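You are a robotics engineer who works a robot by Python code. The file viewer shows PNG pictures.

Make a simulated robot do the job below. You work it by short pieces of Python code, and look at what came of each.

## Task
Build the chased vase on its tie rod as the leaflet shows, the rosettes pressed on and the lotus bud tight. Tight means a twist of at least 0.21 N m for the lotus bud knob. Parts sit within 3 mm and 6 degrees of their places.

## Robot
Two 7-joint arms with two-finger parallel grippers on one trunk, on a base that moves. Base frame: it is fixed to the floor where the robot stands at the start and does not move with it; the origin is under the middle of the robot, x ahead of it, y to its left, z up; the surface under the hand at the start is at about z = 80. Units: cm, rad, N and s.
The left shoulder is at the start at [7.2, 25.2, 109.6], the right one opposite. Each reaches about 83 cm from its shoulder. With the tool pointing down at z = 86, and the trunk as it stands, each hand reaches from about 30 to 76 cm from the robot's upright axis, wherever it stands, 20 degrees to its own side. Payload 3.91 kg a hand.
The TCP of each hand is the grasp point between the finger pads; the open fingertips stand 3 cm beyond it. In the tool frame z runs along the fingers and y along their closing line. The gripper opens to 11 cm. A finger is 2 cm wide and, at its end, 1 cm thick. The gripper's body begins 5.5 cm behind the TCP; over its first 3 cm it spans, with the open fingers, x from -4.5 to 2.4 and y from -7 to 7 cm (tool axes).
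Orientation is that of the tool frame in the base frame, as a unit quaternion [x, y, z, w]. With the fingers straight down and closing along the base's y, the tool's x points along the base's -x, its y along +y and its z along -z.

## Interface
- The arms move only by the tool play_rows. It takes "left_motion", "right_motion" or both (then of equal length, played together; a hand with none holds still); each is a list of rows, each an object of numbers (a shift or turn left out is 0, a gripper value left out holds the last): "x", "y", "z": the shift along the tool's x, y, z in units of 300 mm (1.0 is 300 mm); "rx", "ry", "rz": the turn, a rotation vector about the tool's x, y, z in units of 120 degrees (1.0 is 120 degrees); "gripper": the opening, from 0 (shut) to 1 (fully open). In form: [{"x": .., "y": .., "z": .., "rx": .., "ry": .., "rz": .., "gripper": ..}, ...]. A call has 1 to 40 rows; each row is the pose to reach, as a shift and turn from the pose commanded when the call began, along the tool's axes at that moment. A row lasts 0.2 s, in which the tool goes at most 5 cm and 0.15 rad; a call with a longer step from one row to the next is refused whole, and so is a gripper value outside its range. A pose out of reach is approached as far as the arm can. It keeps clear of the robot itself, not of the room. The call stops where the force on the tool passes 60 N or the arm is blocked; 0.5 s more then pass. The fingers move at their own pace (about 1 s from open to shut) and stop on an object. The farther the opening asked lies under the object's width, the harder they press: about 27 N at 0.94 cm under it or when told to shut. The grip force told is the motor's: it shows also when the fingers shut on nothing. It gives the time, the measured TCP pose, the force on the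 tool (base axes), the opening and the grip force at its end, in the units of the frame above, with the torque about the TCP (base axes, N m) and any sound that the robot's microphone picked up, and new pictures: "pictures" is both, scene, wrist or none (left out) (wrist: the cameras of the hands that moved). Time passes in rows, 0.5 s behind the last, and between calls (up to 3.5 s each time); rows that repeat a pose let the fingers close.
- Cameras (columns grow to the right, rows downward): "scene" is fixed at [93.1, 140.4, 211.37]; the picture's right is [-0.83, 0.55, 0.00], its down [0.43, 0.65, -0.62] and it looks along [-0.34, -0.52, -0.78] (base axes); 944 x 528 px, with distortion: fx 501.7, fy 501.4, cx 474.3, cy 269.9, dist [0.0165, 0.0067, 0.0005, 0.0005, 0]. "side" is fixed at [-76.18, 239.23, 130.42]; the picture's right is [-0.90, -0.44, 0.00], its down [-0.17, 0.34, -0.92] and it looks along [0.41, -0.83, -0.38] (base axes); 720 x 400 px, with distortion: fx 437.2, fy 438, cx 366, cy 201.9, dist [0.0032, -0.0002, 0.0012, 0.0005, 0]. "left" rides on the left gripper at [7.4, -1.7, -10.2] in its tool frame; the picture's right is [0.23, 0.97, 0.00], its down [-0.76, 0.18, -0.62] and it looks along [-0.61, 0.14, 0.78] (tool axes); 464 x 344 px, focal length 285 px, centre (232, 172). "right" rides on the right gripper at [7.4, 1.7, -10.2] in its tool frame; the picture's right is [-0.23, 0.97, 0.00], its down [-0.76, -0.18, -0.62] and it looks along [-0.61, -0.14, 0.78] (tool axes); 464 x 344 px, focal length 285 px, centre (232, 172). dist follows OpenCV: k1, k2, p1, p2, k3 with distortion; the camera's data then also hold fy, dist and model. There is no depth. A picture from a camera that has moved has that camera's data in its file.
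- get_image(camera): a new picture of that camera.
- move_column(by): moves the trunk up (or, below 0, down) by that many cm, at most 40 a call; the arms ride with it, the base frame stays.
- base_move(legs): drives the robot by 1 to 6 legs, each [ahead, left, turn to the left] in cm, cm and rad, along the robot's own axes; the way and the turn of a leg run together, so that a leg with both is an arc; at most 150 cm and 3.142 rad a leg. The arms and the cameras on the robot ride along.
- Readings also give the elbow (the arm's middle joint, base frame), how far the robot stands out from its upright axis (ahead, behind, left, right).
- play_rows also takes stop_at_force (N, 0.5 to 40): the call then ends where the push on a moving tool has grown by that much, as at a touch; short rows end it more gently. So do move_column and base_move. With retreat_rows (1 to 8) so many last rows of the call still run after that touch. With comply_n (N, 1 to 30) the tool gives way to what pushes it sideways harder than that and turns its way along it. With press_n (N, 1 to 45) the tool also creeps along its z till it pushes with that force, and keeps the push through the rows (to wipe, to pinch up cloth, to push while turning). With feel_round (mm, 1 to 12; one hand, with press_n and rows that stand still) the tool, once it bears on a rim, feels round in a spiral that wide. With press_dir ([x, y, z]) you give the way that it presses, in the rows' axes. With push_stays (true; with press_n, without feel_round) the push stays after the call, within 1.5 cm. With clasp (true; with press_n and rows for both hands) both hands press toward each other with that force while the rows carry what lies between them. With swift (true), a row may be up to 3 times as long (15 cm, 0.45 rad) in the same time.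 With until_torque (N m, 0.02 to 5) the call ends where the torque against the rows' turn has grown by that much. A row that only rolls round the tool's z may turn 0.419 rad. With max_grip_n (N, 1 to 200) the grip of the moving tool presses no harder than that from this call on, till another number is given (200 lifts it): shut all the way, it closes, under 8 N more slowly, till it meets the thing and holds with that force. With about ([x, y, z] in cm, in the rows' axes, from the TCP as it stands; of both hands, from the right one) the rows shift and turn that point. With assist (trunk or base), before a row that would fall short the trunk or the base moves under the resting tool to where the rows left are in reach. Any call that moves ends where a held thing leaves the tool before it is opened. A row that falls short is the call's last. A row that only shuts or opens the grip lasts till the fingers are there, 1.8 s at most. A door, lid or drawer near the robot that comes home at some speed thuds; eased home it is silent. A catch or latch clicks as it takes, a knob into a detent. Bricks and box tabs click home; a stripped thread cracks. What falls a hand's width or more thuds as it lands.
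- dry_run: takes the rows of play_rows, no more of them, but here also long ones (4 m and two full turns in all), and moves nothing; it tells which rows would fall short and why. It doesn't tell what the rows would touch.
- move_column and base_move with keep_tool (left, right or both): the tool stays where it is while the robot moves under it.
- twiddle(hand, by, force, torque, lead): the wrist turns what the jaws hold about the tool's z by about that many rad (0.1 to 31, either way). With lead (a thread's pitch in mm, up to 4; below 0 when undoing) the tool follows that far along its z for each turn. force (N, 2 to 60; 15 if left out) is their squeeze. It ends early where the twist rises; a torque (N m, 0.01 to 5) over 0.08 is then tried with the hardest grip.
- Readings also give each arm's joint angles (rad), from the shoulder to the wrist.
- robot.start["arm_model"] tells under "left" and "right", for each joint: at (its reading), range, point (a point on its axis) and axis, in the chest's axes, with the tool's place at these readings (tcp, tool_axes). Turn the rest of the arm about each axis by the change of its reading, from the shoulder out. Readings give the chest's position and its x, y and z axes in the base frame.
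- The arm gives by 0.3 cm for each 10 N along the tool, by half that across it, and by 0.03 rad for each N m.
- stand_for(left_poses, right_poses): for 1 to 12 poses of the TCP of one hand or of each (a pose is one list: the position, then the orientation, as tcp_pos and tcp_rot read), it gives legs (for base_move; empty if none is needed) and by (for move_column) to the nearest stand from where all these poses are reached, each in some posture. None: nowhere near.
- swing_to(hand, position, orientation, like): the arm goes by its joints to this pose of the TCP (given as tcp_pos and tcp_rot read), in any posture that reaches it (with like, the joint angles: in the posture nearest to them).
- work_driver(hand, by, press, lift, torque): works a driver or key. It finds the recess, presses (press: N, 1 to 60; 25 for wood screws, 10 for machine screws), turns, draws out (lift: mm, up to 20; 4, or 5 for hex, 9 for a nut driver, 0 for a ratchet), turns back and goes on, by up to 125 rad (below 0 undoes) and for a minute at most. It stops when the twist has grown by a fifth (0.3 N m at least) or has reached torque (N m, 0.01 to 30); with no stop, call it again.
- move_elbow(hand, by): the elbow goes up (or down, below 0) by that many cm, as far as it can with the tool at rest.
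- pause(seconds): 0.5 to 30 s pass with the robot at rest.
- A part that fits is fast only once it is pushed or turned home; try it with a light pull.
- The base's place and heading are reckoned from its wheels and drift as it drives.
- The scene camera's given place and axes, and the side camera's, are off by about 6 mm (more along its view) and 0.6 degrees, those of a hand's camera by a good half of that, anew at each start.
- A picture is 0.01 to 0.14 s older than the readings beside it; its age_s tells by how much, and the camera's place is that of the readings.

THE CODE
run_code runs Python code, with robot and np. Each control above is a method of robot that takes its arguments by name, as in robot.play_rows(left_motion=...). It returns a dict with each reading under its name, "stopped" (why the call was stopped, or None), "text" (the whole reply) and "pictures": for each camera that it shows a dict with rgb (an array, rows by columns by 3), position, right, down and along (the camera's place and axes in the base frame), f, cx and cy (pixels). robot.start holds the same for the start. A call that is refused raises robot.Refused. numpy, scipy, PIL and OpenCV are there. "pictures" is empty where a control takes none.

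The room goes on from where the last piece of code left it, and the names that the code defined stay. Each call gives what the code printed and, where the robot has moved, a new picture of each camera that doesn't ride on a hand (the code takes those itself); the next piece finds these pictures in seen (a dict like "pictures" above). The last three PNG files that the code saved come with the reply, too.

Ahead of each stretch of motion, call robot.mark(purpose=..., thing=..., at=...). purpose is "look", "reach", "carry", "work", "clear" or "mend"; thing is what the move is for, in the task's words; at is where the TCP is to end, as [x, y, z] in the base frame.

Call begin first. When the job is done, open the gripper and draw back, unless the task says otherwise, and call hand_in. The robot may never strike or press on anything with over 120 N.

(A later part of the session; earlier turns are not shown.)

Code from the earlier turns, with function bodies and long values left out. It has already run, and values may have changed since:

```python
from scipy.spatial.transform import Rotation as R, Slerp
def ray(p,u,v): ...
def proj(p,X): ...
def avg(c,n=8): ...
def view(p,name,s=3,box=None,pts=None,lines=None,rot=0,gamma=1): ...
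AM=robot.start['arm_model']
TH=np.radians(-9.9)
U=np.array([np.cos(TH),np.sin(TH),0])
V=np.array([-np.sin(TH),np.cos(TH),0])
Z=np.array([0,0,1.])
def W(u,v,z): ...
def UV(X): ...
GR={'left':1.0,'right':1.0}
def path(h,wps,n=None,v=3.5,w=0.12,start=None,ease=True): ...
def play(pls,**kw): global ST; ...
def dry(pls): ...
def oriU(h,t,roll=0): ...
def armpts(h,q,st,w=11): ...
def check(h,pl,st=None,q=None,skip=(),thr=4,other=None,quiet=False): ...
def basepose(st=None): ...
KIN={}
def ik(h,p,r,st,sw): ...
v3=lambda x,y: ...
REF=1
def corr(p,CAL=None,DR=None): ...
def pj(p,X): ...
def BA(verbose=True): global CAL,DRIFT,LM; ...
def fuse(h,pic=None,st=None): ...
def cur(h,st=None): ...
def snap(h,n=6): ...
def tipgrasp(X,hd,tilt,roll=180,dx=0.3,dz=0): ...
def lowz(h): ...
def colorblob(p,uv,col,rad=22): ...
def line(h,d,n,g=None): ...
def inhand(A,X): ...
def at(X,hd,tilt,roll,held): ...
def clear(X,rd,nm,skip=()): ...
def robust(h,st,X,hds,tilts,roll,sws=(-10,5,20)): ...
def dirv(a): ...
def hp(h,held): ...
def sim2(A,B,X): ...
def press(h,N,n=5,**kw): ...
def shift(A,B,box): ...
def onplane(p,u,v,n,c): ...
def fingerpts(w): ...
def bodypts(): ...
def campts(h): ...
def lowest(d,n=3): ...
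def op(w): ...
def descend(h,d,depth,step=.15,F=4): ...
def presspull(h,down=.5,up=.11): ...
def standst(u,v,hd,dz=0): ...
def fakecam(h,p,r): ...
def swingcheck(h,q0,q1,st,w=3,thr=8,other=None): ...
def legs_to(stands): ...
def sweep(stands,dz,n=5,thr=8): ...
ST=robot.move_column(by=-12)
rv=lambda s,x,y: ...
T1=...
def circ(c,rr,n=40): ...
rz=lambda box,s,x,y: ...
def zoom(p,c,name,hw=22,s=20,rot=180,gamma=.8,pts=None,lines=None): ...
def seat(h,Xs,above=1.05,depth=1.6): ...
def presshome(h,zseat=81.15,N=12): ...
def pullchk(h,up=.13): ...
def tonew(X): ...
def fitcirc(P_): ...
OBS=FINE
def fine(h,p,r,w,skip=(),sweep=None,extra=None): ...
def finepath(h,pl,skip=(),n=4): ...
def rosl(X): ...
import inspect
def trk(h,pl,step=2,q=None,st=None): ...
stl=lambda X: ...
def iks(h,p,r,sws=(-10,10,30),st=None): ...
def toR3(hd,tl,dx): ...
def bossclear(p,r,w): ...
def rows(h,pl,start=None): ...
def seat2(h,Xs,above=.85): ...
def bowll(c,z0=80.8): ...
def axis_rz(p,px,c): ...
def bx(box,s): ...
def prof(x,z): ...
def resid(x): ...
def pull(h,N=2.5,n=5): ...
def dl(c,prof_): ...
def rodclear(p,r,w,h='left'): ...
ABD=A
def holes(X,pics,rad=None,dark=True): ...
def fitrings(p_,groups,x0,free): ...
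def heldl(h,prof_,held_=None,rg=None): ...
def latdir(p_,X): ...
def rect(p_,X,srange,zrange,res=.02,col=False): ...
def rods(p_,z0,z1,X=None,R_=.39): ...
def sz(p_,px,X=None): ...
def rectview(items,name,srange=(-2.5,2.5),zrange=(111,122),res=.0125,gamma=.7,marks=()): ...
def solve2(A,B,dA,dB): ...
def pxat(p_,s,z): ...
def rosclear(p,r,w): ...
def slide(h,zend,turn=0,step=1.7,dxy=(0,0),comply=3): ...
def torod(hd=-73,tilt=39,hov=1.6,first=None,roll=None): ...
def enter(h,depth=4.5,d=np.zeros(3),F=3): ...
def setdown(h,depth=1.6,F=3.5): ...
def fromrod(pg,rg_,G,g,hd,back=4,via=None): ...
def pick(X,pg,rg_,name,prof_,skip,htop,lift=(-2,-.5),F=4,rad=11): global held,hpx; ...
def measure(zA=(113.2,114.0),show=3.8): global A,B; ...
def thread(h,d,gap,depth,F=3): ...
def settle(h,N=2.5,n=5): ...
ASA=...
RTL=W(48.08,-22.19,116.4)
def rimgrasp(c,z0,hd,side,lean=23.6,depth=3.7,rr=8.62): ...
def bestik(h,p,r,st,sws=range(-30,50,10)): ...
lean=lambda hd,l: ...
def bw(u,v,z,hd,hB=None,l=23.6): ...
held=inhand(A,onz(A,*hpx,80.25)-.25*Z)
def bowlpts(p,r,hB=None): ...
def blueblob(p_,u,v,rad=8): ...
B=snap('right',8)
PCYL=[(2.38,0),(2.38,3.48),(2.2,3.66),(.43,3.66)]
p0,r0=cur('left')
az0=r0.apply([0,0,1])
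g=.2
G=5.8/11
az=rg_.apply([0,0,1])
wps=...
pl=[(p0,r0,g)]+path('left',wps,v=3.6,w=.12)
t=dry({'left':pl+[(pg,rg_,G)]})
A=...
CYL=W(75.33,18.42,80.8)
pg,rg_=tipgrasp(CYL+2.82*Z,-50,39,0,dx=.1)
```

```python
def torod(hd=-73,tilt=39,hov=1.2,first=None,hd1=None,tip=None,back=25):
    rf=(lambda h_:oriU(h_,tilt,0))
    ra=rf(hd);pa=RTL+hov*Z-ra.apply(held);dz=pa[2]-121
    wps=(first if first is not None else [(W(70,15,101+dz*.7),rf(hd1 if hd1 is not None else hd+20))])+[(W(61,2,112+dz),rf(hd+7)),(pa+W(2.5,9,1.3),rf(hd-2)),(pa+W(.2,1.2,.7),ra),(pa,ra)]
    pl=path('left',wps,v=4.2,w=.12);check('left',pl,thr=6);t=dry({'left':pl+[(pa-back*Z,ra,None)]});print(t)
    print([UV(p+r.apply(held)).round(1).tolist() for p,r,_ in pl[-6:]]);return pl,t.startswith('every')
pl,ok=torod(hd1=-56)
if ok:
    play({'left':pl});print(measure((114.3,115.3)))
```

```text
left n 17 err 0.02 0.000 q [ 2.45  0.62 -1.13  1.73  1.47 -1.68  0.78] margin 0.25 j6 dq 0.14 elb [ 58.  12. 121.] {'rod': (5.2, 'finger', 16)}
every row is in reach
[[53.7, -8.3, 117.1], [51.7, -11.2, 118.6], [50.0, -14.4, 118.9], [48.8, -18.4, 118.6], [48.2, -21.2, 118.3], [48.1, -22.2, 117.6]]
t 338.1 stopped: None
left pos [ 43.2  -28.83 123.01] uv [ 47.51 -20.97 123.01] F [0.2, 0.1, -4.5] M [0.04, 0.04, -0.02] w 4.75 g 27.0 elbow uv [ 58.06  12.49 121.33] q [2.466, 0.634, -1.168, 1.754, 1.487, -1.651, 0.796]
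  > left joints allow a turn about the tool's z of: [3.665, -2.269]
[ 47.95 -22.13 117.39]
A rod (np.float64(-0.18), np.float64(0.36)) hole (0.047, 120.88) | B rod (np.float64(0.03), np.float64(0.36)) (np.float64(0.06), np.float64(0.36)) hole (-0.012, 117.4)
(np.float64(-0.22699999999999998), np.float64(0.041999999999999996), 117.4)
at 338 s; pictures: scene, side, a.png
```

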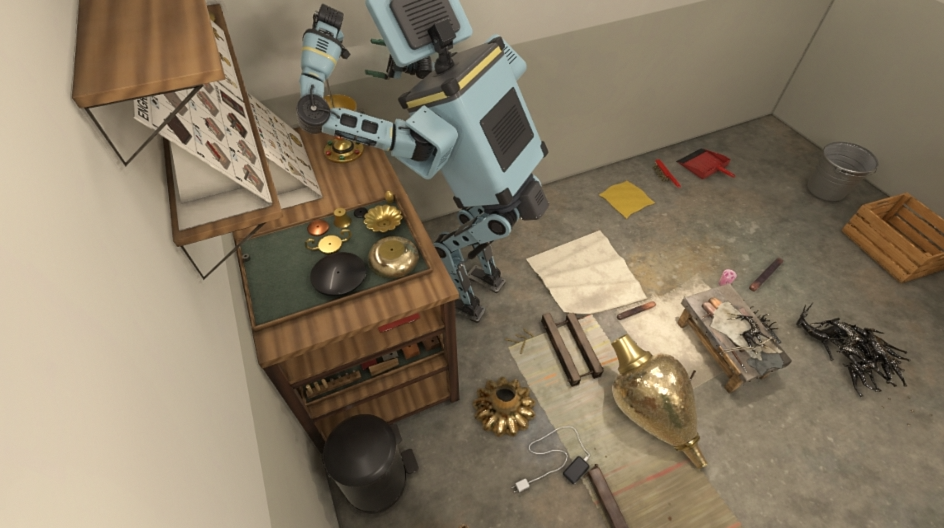

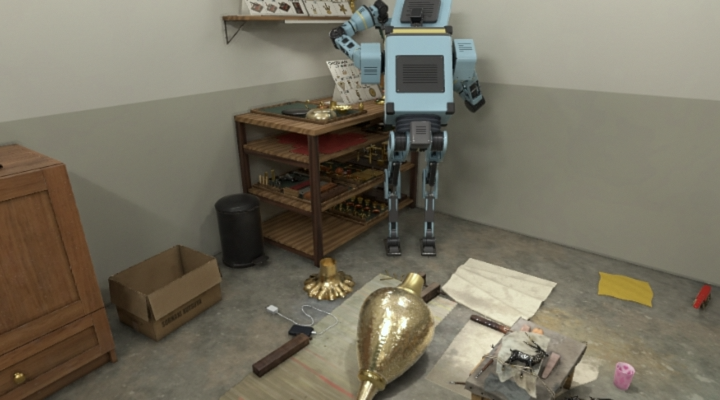

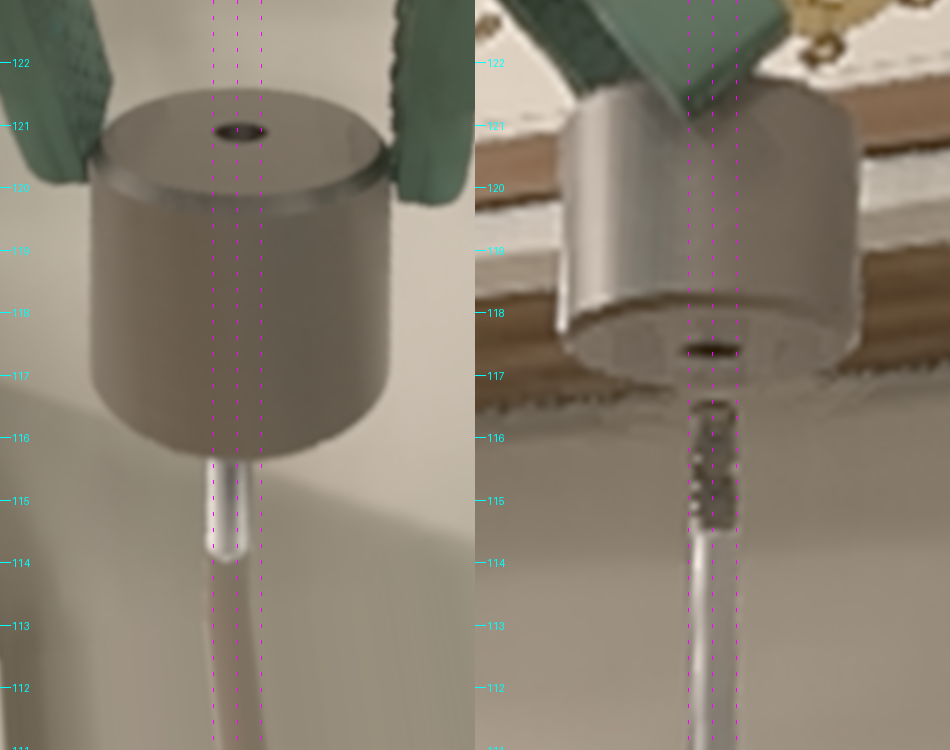

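```python
d=solve2(A,B,-.185,.06);print(UV(d))
p,r=cur('left');railz=(r.apply([2.4,0,-5.5])-r.apply(held))[2];print('rail above held',railz,'-> lowest held',100.0-railz)
robot.mark(purpose='carry',thing='grey cylinder, down the rod into the bowl',at=(p-25.3*Z).tolist())
A=thread('left',d,1.0,4.7)
if ST['stopped'] is None:
    A=slide('left',100.0-railz+1.3,turn=0,dxy=(0.0,0))
view(A,'a.png',2.5,rot=180,gamma=.8,lines=heldl('left',PCYL)+[circ(W(48.05,-22.25,100.0),8.58)])
```

```text
[0.2  0.01 0.  ]
rail above held 8.295497974187965 -> lowest held 91.70450202581203
t 340.3 stopped: stopped in row 9 (left hand): the force on the tool changed by as much as was asked; the commanded pose now lies on the row's line, as far along as the tool got
left pos [ 43.52 -28.68 122.  ] uv [ 47.8  -20.77 122.  ] F [-0.7, -1.1, -5.2] M [0.03, 0.02, 0.01] w 4.75 g 26.9 elbow uv [ 58.35  12.78 120.39] q [2.443, 0.649, -1.168, 1.782, 1.477, -1.639, 0.803]
  > left joints allow a turn about the tool's z of: [3.665, -2.269]
  > stopped in row 9 (left hand): the force on the tool changed by as much as was asked; the commanded pose now lies on the row's line, as far along as the tool got
held at [ 48.13 -22.09 116.5 ]
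at 340 s; pictures: scene, side, a.png
```

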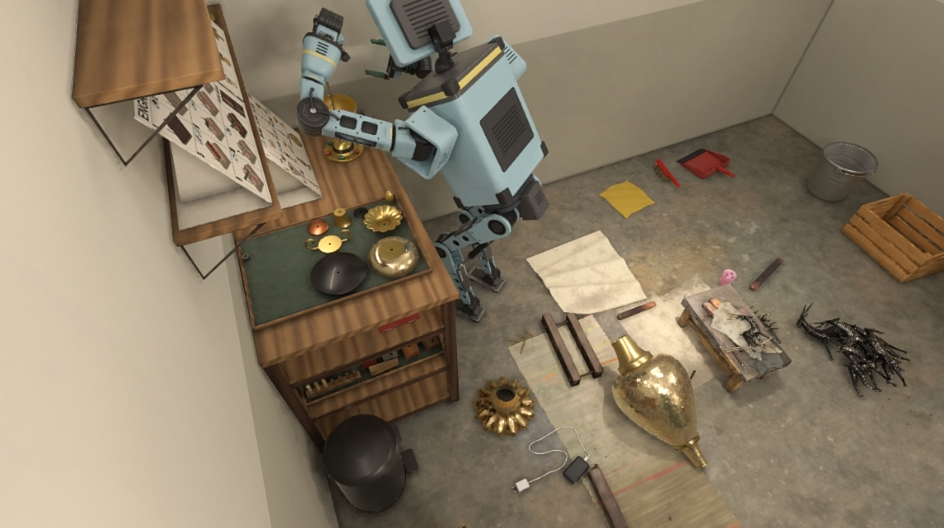

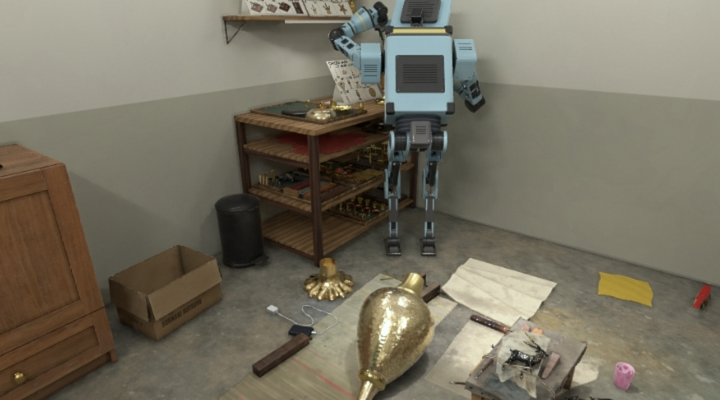

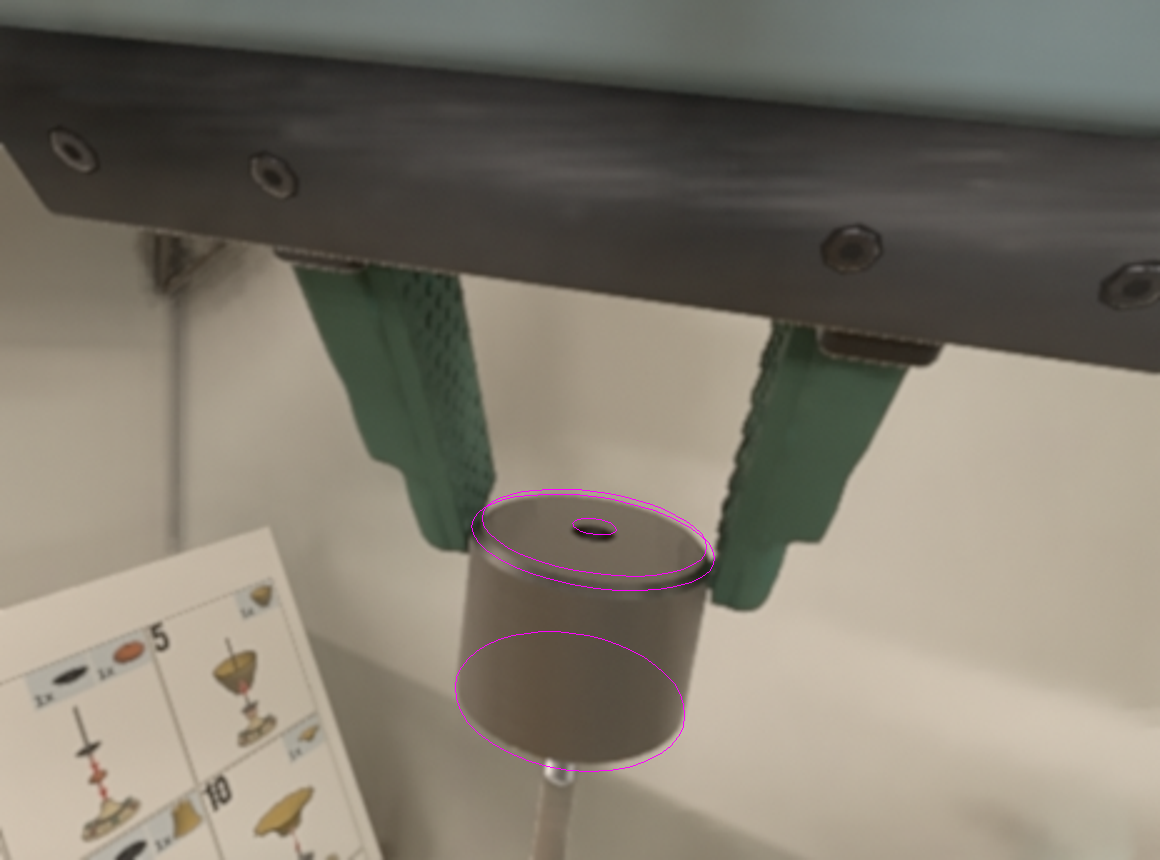

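```python
print(measure((113.0,114.0)))
rectview([A,B],'a.png',srange=(-3,3),zrange=(112,121),res=.011)
```

```text
[ 48.13 -22.09 116.5 ]
A rod (np.float64(-0.15), np.float64(0.37)) hole (-0.146, 120.0) | B rod (np.float64(0.02), np.float64(0.36)) (np.float64(-0.03), np.float64(0.37)) hole (0.007, 116.11)
(np.float64(-0.0040000000000000036), np.float64(0.013000000000000001), 116.11)
at 340 s; pictures: a.png
```

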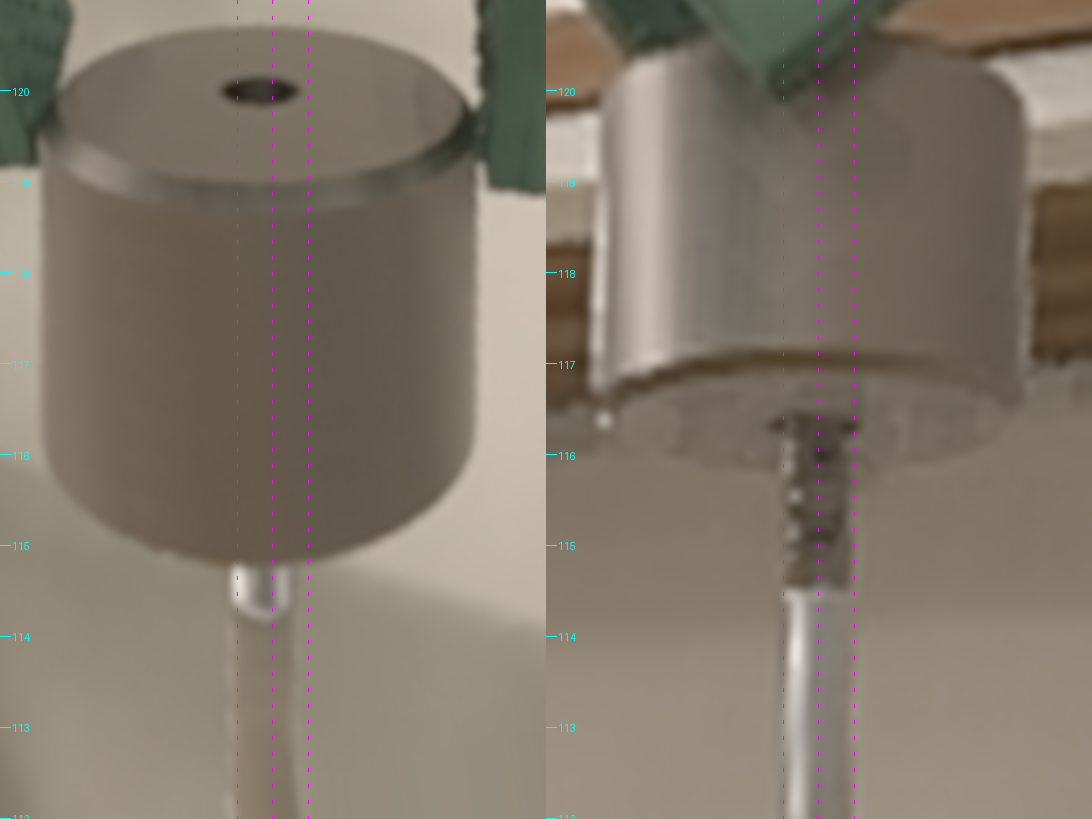

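```python
d=solve2(A,B,.02,.05)
p,r=cur('left')
pl=[(p+d-z*Z,r,None) for z in [.05,.17,.3,.45,.6,.8,1.1,1.5,2,2.5,3,3.5,4,4.5]]
play({'left':pl},stop_at_force=3.5);A=snap('left',4);print(UV(hp('left',held)))
if ST['stopped'] is None:
    A=slide('left',100.0-railz+1.3,turn=0,dxy=(0.0,0))
view(A,'a.png',2.5,rot=180,gamma=.8,lines=heldl('left',PCYL)+[circ(W(48.1,-22.25,100.0),8.58)])
```

```text
t 343.6 stopped: None
left pos [ 43.38 -28.74 117.43] uv [ 47.68 -20.85 117.43] F [0.8, 0.2, -5.7] M [0.11, 0.04, 0.0] w 4.75 g 26.9 elbow uv [ 59.58  13.33 117.81] q [2.36, 0.691, -1.187, 1.887, 1.417, -1.59, 0.85]
  > left joints allow a turn about the tool's z of: [3.84, -2.094]
[ 48.04 -22.09 111.9 ]
left n 14 err 0.02 0.000 q [ 2.02  0.81 -1.38  2.14  1.04 -1.34  1.01] margin 0.38 j4 dq 0.04 elb [ 61.  16. 109.] {'rod': (0.3, 'finger', 0)}
t 346.8 stopped: None
left pos [ 43.27 -28.79  98.56] uv [ 47.58 -20.92  98.56] F [-0.4, -0.3, -4.7] M [0.05, 0.0, 0.02] w 4.75 g 26.7 elbow uv [ 61.17  16.01 107.86] q [1.986, 0.799, -1.328, 2.136, 1.026, -1.368, 0.991]
  > left joints allow a turn about the tool's z of: [4.189, -2.618]
held at [ 47.98 -22.16  93.04]
at 347 s; pictures: scene, side, a.png
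```

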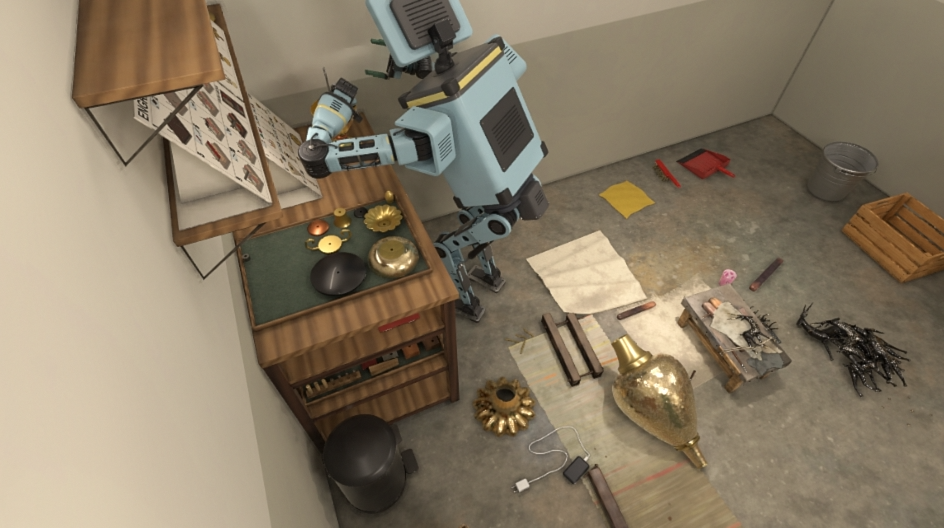

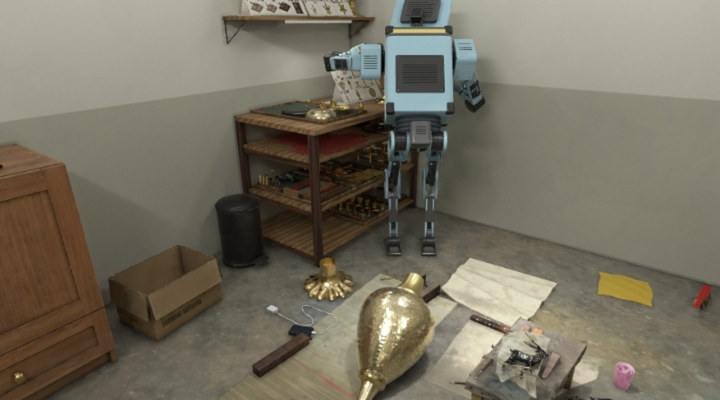

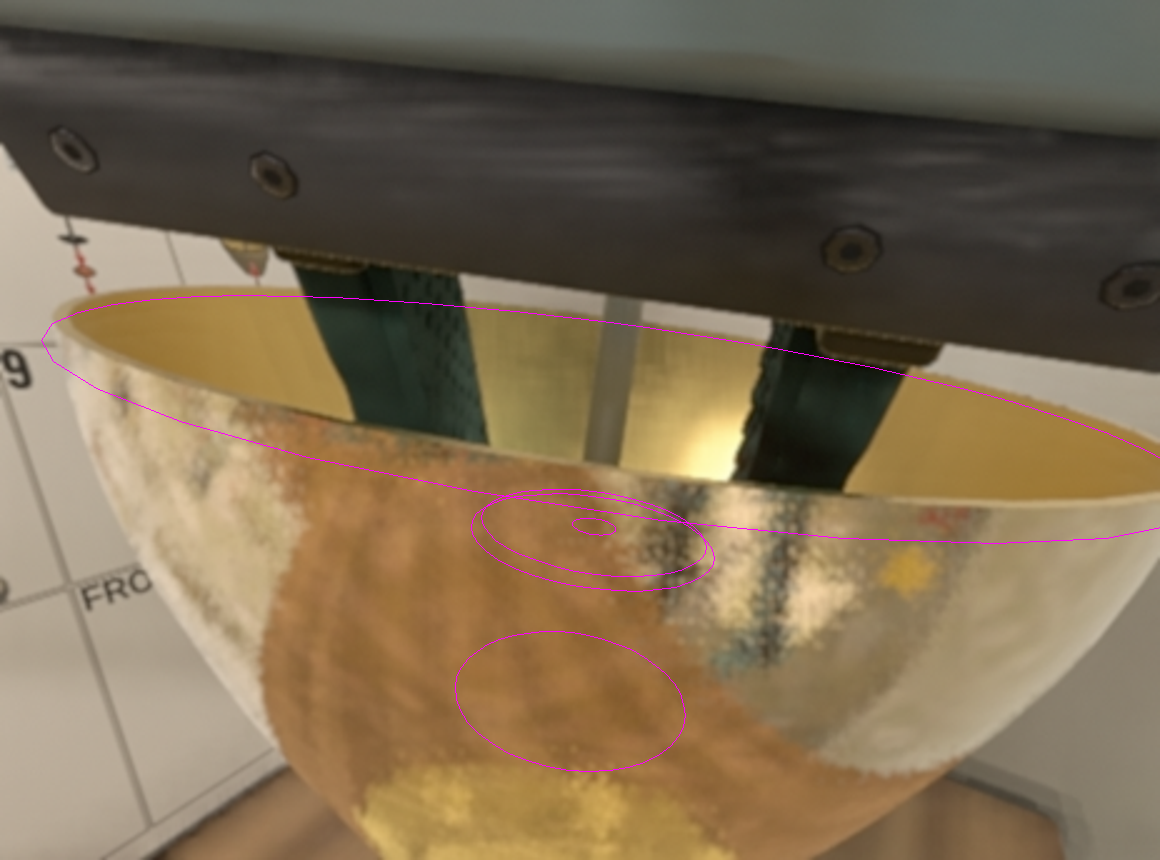

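```python
p,r=cur('left');m_=bx((0,0,464,344),2.5)
for q in[(60,213),(600,295),(1150,371)]:
    o,dv=ray(A,*m_(*q));ot=inhand(A,o);dt=A['tr'].inv().apply(dv);print((ot+dt*(2.4-ot[0])/dt[0]).round(2))
rim=[m_(*q) for q in [(55,315),(130,366),(350,422),(600,464),(850,494),(1100,504),(200,287),(520,303),(700,328),(1000,388)]]
d_=fitrings(A,[(rim,'r',None)],dict(u=48.1,v=-22.2,z0=100.2,r=8.58),['u','v','z0'])
print((p+r.apply([2.4,0,-5.5]))[2])
```

```text
[ 2.4   5.06 -5.67]
[ 2.4  -0.49 -5.61]
[ 2.4  -4.98 -5.64]
{'u': 48.3, 'v': -22.58, 'z0': 100.22, 'r': 8.58} [ 0.07  0.05 -0.05 -0.09 -0.01  0.13 -0.2   0.29 -0.2  -0.03]
101.33816269598567
at 347 s; pictures: none, as the robot has not moved
```

```python
play({'left':line('left',-.9*Z,5)},stop_at_force=2.5)
A=snap('left',6);print(UV(hp('left',held)))
rim=None
view(A,'a.png',2,rot=180,gamma=.8,lines=[circ(W(48.3,-22.5,100.22),8.58)])
```

```text
t 348.1 stopped: None
left pos [ 43.28 -28.81  97.63] uv [ 47.59 -20.94  97.63] F [-0.9, -0.6, -4.5] M [0.03, 0.02, -0.02] w 4.75 g 26.7 elbow uv [ 60.92  15.99 107.44] q [1.967, 0.801, -1.335, 2.138, 1.005, -1.358, 0.995]
  > left joints allow a turn about the tool's z of: [4.538, -2.618]
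[ 47.99 -22.2   92.12]
at 348 s; pictures: scene, side, a.png
```

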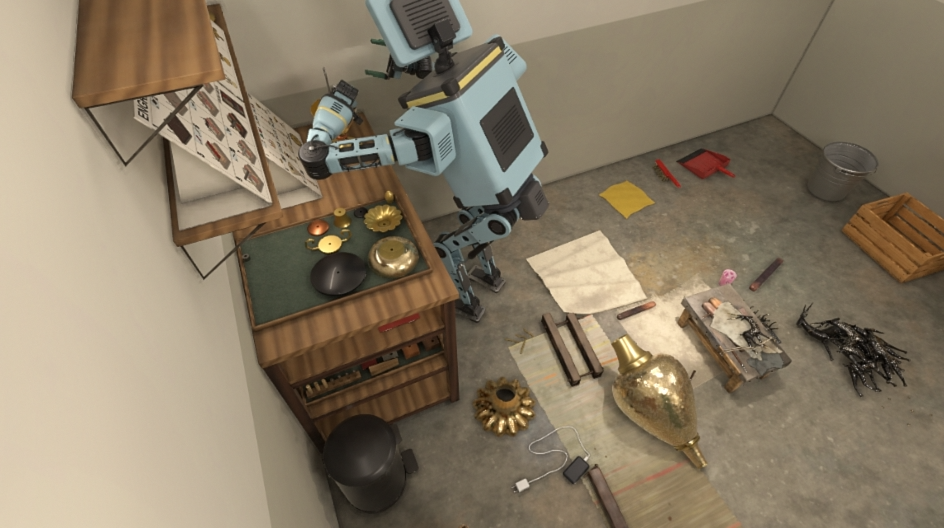

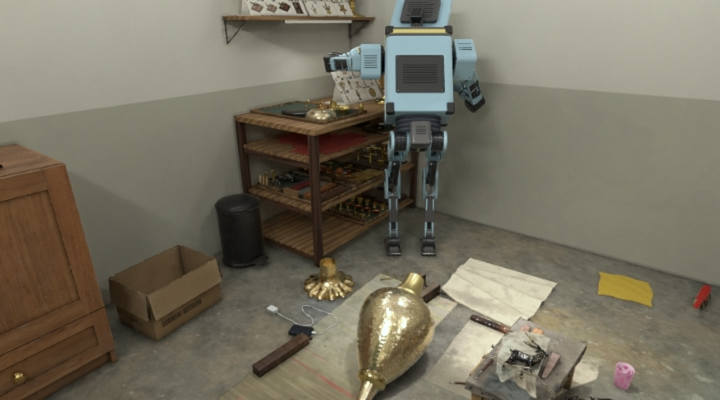

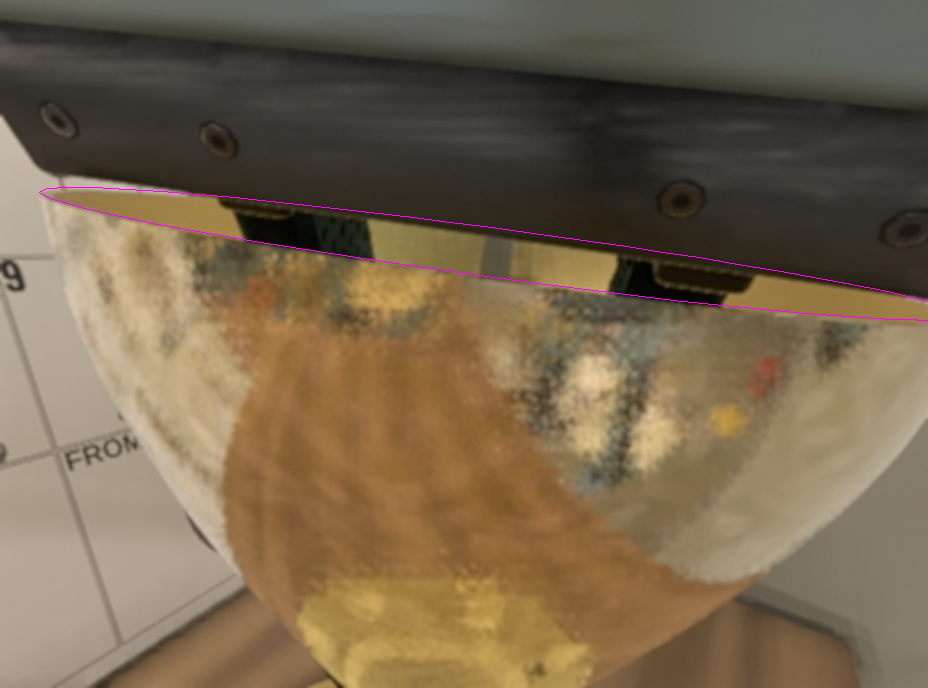

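```python
OBS.pop('cyl',None);OBS['stack']=(48.1,-22.25,8.6,100.3)
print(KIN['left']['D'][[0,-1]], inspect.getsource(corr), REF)
def clasp_pose(c,zb,phi,h,w=10.5,t=0,Rr=8.6,gap=0):
    """phi: azimuth of the LEFT hand from the centre; low corner at zb; t>0 leans outward"""
    a=phi if h=='left' else phi+180;r=oriU(a+180,t,0)
    rad=np.sqrt(Rr**2-(w/2)**2)+gap
    tip=r.apply([-.93,0,2.98]);low=min(tip[2],r.apply([.93,0,2.98])[2])
    p=W(c[0],c[1],0)+dirv(a)*rad-tip*[1,1,0];p[2]=zb-low;return p,r
def marg(h,p,r,st,sws=(-20,-10,0,10,20,30)):
    rg=np.array(AM[h]['range']);o=[]
    for sw in sws:
        for q in ik(h,p,r,st,sw):
            if q[2]<0 and q[5]<.3:
                m=np.minimum(q-rg[:,0],rg[:,1]-q);m[3]=min(m[3],q[3]-.45);o.append((round(float(m.min()),2),sw,q))
    return max(o,key=lambda x:x[0]) if o else (-1,0,None)
BB=(66.04,42.45);DM=(47.4,42.35)
res=[]
for hd in(-5,5,15,25,35):
  for dz in(-8,0,6):
    st=standst(5.4,26.5,hd,dz)
    for phi in(30,45,60,75,90,105,120):
        ms=[marg(h,*clasp_pose(BB,80.85,phi,h),st,(0,15,30))[0] for h in('left','right')]
        res.append((min(ms),hd,dz,phi,ms))
res.sort(key=lambda x:-x[0])
for x in res[:14]:print(x)
print([x for x in res if x[2]==0][:6]);print([x for x in res if x[2]==6][:6])
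```

```text
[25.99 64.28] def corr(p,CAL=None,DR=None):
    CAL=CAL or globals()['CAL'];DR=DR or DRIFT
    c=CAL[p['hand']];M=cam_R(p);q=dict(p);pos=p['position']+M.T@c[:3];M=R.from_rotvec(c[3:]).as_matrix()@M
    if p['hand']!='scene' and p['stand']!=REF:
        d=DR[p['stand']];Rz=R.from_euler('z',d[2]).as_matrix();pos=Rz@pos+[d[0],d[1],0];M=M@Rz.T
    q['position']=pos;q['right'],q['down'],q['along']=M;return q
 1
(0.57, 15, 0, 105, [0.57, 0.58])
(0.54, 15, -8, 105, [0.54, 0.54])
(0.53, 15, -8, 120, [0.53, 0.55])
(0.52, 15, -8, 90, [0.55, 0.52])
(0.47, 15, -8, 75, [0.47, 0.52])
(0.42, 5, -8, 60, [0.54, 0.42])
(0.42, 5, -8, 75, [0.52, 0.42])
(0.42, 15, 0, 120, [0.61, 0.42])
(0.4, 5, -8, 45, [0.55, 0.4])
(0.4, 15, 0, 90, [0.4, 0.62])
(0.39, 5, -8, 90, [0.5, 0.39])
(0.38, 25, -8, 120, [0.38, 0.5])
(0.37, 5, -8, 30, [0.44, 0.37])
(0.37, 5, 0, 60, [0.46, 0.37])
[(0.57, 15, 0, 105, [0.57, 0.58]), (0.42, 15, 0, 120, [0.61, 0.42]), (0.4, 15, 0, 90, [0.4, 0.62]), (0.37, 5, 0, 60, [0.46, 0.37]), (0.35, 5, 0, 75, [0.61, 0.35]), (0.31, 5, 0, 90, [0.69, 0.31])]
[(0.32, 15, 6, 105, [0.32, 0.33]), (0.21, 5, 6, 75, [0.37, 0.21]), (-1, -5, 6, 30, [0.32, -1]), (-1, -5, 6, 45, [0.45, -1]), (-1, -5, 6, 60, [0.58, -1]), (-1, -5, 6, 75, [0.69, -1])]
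at 348 s; pictures: none, as the robot has not moved
```

View /tmp

```text
4.0K	/tmp
```

```python
import inspect
import os;print(os.getcwd())
S=avg('scene',8);S['hand']='scene';S=corr(S)
view(S,'a.png',s=1.6)
print([f for f in os.listdir('.') if f.endswith('png')])
```

```text
/workdir/runs/start0
['r.png', 'a.png', 'c.png', 's.png', 'l.png', 'b.png']
at 348 s; pictures: a.png
```

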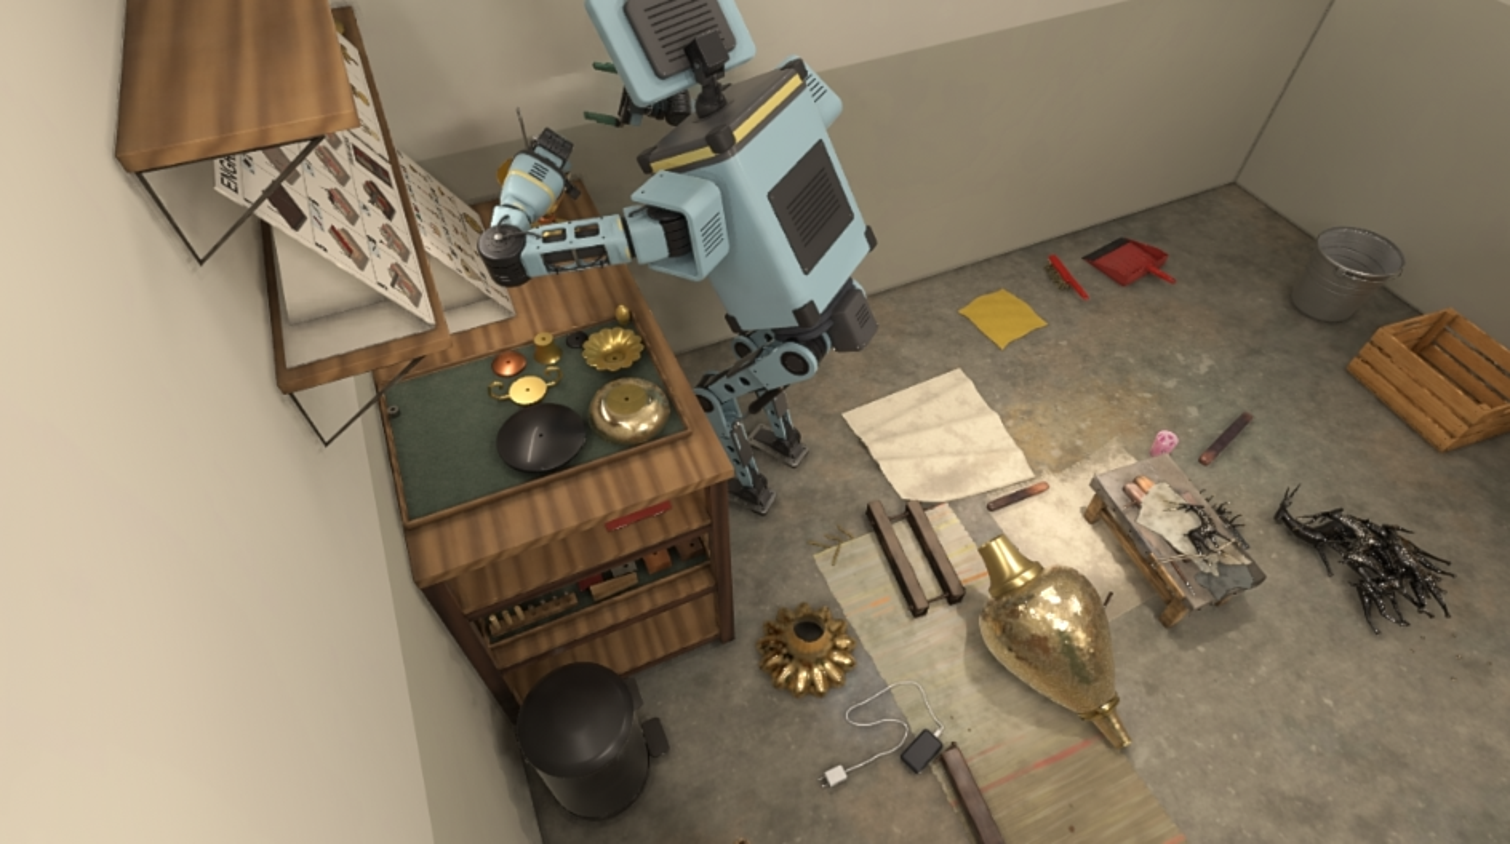

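```python
print(np.round(AM['left']['range'],2).tolist());print(np.round(AM['right']['range'],2).tolist())
print(ST['right_joint angles'],ST['left_joint angles'])
import time;t0=time.time()
def best(h,p,r,st,sws=(-20,-10,0,10,20,30,40,50),wall=3):
    rg=np.array(AM[h]['range']);o=[]
    for sw in sws:
        for q in ik(h,p,r,st,sw):
            if q[2]<0 and q[5]<.3:
                m=np.minimum(q-rg[:,0],rg[:,1]-q);m[3]=min(m[3],q[3]-.45)
                o.append((round(float(m.min()),2),int(m.argmin()+1),sw,q))
    o.sort(key=lambda x:-x[0])
    for x in o:
        c=clear(*armpts(h,x[3],st,11),skip=('stack',))
        if min(c['wall'][0],c['shelf'][0])>wall: return x+(min(c['wall'][0],c['shelf'][0]),)
    return (-1,0,0,None,0)
res=[]
for (u,v) in [(5.4,20),(4.5,13.8),(5.4,6),(0,10)]:
  for hd in (-30,-40,-50,-60):
    for dz in (15,):
      st=standst(u,v,hd,dz)
      for dphi in (-15,0,15):
        phi=hd+90+dphi+5
        m=[best(h,*clasp_pose((48.1,-22.2),zb,phi,h,11),st) for zb in (118.5,) for h in ('left','right')]
        res.append((min(x[0] for x in m),u,v,hd,dz,phi,[(x[0],x[1],x[2],x[4]) for x in m]))
res.sort(key=lambda x:-x[0])
for r_ in res[:14]:print(r_)
print(time.time()-t0)
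```

```text
[[-1.15, 2.97], [-0.4, 2.57], [-2.57, 2.57], [0.03, 2.51], [-2.86, 2.86], [-2.01, 2.01], [-3.0, 3.0]]
[[-1.15, 2.97], [-0.4, 2.57], [-2.57, 2.57], [0.03, 2.51], [-2.86, 2.86], [-2.01, 2.01], [-3.0, 3.0]]
[1.096, 0.449, -0.571, 2.41, 0.309, -0.597, -1.04] [1.967, 0.801, -1.335, 2.138, 1.005, -1.358, 0.995]
(0.51, 5.4, 6, -40, 15, 40, [(0.52, 3, 30, 12.5), (0.51, 6, 30, 3.8)])
(0.49, 5.4, 6, -40, 15, 55, [(0.52, 3, 30, 13.7), (0.49, 6, 30, 4.4)])
(0.44, 4.5, 13.8, -40, 15, 55, [(0.47, 6, 30, 13.9), (0.44, 6, 30, 9.8)])
(0.44, 5.4, 6, -40, 15, 70, [(0.52, 3, 30, 14.3), (0.44, 2, 30, 5.4)])
(0.43, 4.5, 13.8, -40, 15, 40, [(0.43, 6, 30, 12.5), (0.47, 6, 30, 9.6)])
(0.4, 0, 10, -30, 15, 65, [(0.4, 4, 30, 14.7), (0.44, 6, 30, 7.1)])
(0.39, 5.4, 6, -30, 15, 80, [(0.54, 6, 30, 16.4), (0.39, 3, 40, 3.6)])
(0.37, 4.5, 13.8, -30, 15, 80, [(0.37, 2, 20, 16.4), (0.46, 6, 30, 6.8)])
(0.36, 0, 10, -40, 15, 40, [(0.44, 6, 30, 12.5), (0.36, 2, 30, 10.1)])
(0.32, 4.5, 13.8, -30, 15, 65, [(0.32, 2, 20, 14.7), (0.49, 3, 30, 7.0)])
(0.32, 5.4, 6, -50, 15, 30, [(0.46, 6, 20, 9.7), (0.32, 2, 20, 6.8)])
(0.31, 4.5, 13.8, -50, 15, 30, [(0.48, 3, 30, 10.8), (0.31, 2, 20, 12.5)])
(0.3, 4.5, 13.8, -40, 15, 70, [(0.49, 6, 30, 15.2), (0.3, 4, 20, 7.8)])
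(0.3, 0, 10, -30, 15, 80, [(0.45, 6, 30, 16.4), (0.3, 4, 20, 6.8)])
0.8193418979644775
at 348 s; pictures: none, as the robot has not moved
```

```python
B=snap('right',6)
p,r=cur('right')
ls=[];pts=[]
for t in (0,10,20):
    pc,rc=clasp_pose((0,0),80.8,90,'right',11,t)
    f=lambda X:p+r.apply(rc.inv().apply(X-pc))
    ls.append(f(circ(W(0,0,82.5),.44)));
    if t==0: ls.append(f(circ(W(0,0,81.3),8.6)));ls.append(f(circ(W(0,0,63.5),8.6)))
    print(t,proj(B,f(W(0,0,82.5))))
view(B,'a.png',2.5,rot=180,gamma=.7,lines=ls)
A=snap('left',6);view(A,'b.png',2.5,rot=180,gamma=.7)
res=[]
for (u,v) in [(5.4,26),(5.4,22),(5.4,18),(4.5,13.8)]:
  for hd in (5,10,15,20,25):
    for dz in (-8,-4,0,4):
      st=standst(u,v,hd,dz)
      m=[best(h,*clasp_pose((66.04,42.45),80.8,90,h,11),st) for h in ('left','right')]
      res.append((min(x[0] for x in m),u,v,hd,dz,[(x[0],x[1],x[2],x[4]) for x in m]))
res.sort(key=lambda x:-x[0])
for r_ in res[:18]:print(r_)
```

```text
0 [[254.58 244.47]]
10 [[253.48 227.94]]
20 [[251.74 210.7 ]]
(0.54, 5.4, 26, 15, -4, [(0.54, 4, 10, 21.8), (0.62, 2, 20, 18.0)])
(0.52, 5.4, 26, 10, -8, [(0.52, 6, 10, 21.8), (0.52, 6, 10, 20.1)])
(0.52, 5.4, 22, 15, -4, [(0.54, 4, 10, 21.8), (0.52, 2, 10, 19.6)])
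(0.51, 5.4, 26, 15, -8, [(0.51, 6, 10, 21.8), (0.53, 6, 10, 19.7)])
(0.51, 5.4, 22, 15, -8, [(0.51, 6, 10, 21.8), (0.52, 6, 10, 19.9)])
(0.49, 5.4, 26, 10, -4, [(0.63, 3, 20, 20.8), (0.49, 2, 10, 19.8)])
(0.46, 5.4, 26, 10, 0, [(0.59, 4, 10, 21.3), (0.46, 2, 0, 20.3)])
(0.45, 5.4, 22, 20, -8, [(0.45, 4, 10, 21.8), (0.53, 6, 10, 19.5)])
(0.43, 5.4, 26, 20, -8, [(0.43, 2, 10, 21.8), (0.54, 6, 10, 19.4)])
(0.43, 5.4, 18, 20, -8, [(0.43, 4, 10, 21.8), (0.51, 6, 10, 19.7)])
(0.42, 5.4, 18, 15, -8, [(0.51, 6, 10, 21.8), (0.42, 6, 0, 21.0)])
(0.41, 5.4, 26, 15, 0, [(0.41, 4, -10, 21.8), (0.61, 2, 10, 19.1)])
(0.41, 5.4, 22, 15, 0, [(0.41, 4, -10, 21.8), (0.48, 2, 0, 20.1)])
(0.39, 5.4, 22, 10, -8, [(0.52, 6, 10, 21.8), (0.39, 2, 0, 21.1)])
(0.38, 5.4, 18, 15, -4, [(0.52, 4, 10, 21.8), (0.38, 2, 0, 20.6)])
(0.37, 5.4, 26, 5, -8, [(0.53, 6, 10, 21.7), (0.37, 2, 0, 21.4)])
(0.36, 5.4, 26, 10, 4, [(0.44, 4, -20, 21.8), (0.36, 4, -20, 21.5)])
(0.36, 5.4, 22, 10, -4, [(0.61, 3, 20, 21.0), (0.36, 2, 0, 20.8)])
at 348 s; pictures: a.png, b.png
```

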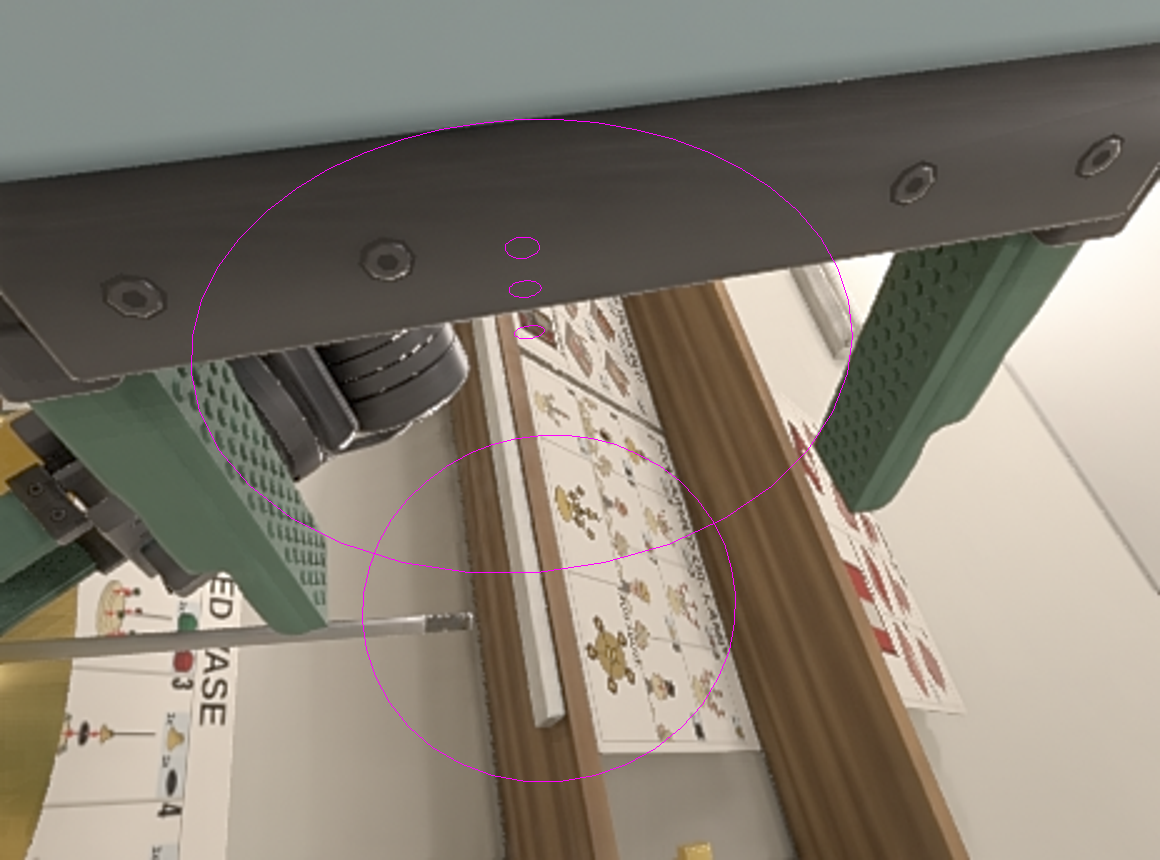

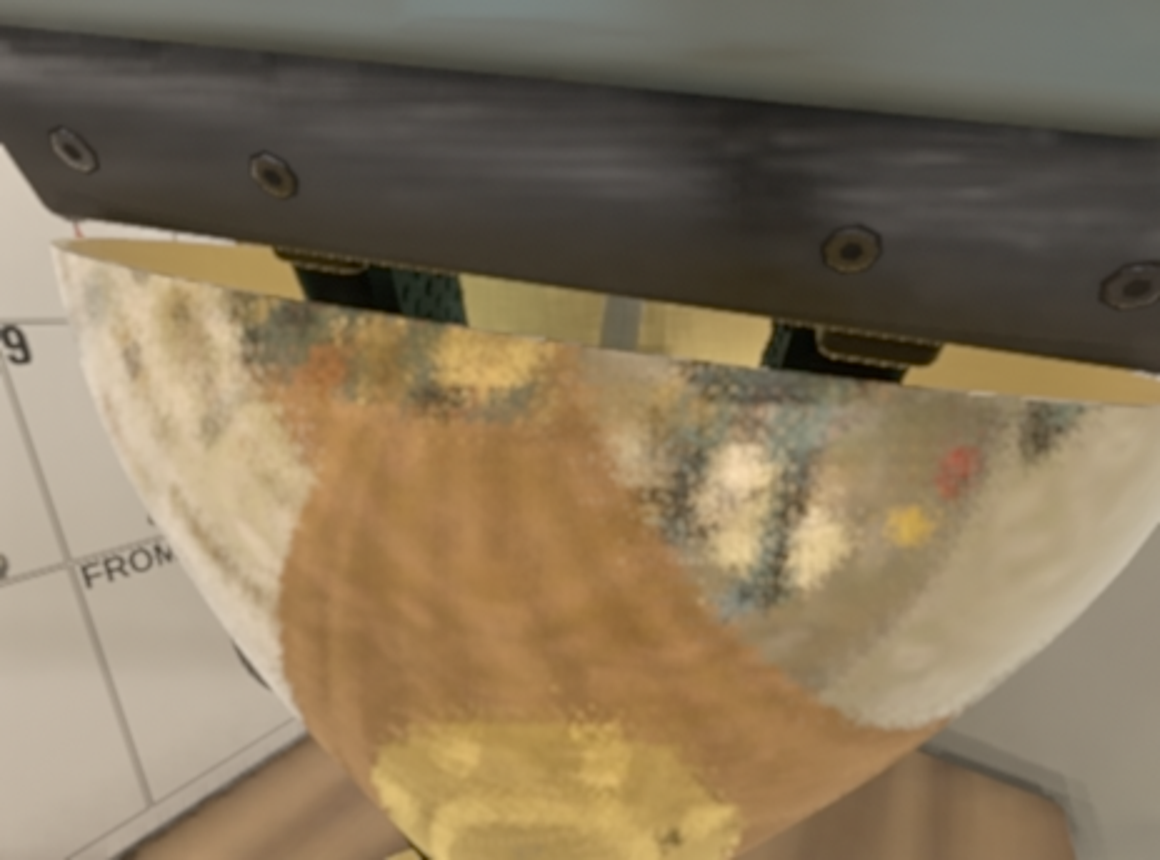

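```python
b0=UV(basepose()[0]);hd0=np.degrees(ST['robot x, y, heading'][2]-TH);print(b0,hd0)
def rel(a,l,z,b=None,hd=None):
    b=b0 if b is None else b;hd=hd0 if hd is None else hd
    return W(b[0],b[1],0)+dirv(hd)*a+dirv(hd+90)*l+z*Z
p0,r0=cur('left');az0=r0.apply([0,0,1]);g=5.8/11
pL=rel(46,24,108);rL=oriU(hd0-103,0,0)
wps=[(p0-az0*2.5+.3*Z,r0,g),(p0-az0*9+1*Z,r0,g),(p0-az0*13+W(0,3,2.5),oriU(-85,33,0),.7),(pL,rL,1)]
GR['left']=g
plL=path('left',wps,v=3.6,w=.11);print(len(plL),UV(pL))
pR=rel(38,-8,110);rR=oriU(hd0+77,0,0)
plR=path('right',[(pR,rR,1)],v=3.6,w=.125);print(len(plR),UV(pR))
n=max(len(plL),len(plR));plL=path('left',wps,n=n,v=3.6,w=.11);plR=path('right',[(pR,rR,1)],n=n)
plL=[(p0,r0,g)]*2+plL;plR=[cur('right')+(1,)]*2+plR
qL=check('left',plL[4:],thr=6);qR=check('right',plR,thr=6);print(dry({'left':plL,'right':plR}))
sv=dict(ST);ST=dict(ST);ST['left_joint angles']=qL;ST['right_joint angles']=qR;ST['left_gripper_width']=11
sweep([(5.2,22,13)],0,n=14);ST=sv
for i in range(2,12):
    p,r,g_=plL[i];X=p+r.apply(np.vstack([fingerpts(11*g_),bodypts(),campts('left')]));Q=np.c_[X@U,X@V,X[:,2]];a=np.hypot(Q[:,0]-48.1,Q[:,1]+22.2)
    print(i,np.hypot(a-8.58,Q[:,2]-100.2).min().round(2),a[Q[:,2]<116.5].min().round(2))
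```

```text
[ 3.56 13.77  0.  ] -53.52642792098213
20 [ 50.2   -8.96 108.  ]
19 [ 19.71 -21.55 110.  ]
left n 18 err 0.00 0.000 q [ 2.21  0.82 -1.19  1.9   1.82 -1.99 -0.66] margin 0.02 j6 dq 0.19 elb [ 61.  17. 114.] {'rod': (5.2, 'finger', 0), 'stack': (2.3, 'finger', 0)}
right n 22 err 2.11 0.002 q [ 2.87  0.48 -1.81  1.99  2.25 -1.45  0.04] margin 0.02 j1 dq 0.78 elb [ -9. -33. 131.] {'wall': (-1.6, 'elbow', 5)}
right hand would fall short: row 6, 7, 8, 9, 10, 11, 12, 13, 14, 15, 16, 17, 18, 19 (row 6: joint 4 at its end (1 is at the shoulder); short by 0.7 cm and 0.122 rad; another posture of the arm reaches the last pose; with assist the robot looks for a place from which the rows are in reach)
{('left', 'rod'): (6.4, 'rail'), ('left', 'stack'): (6.5, 'finger'), ('right', 'wall'): (5.4, 'elbow')}
2 1.19 2.33
3 2.04 2.89
4 2.5 3.88
5 3.24 5.69
6 5.92 8.53
7 7.66 10.05
8 7.67 9.85
9 7.67 9.65
10 7.65 9.44
11 7.61 9.2
at 348 s; pictures: scene, side
```

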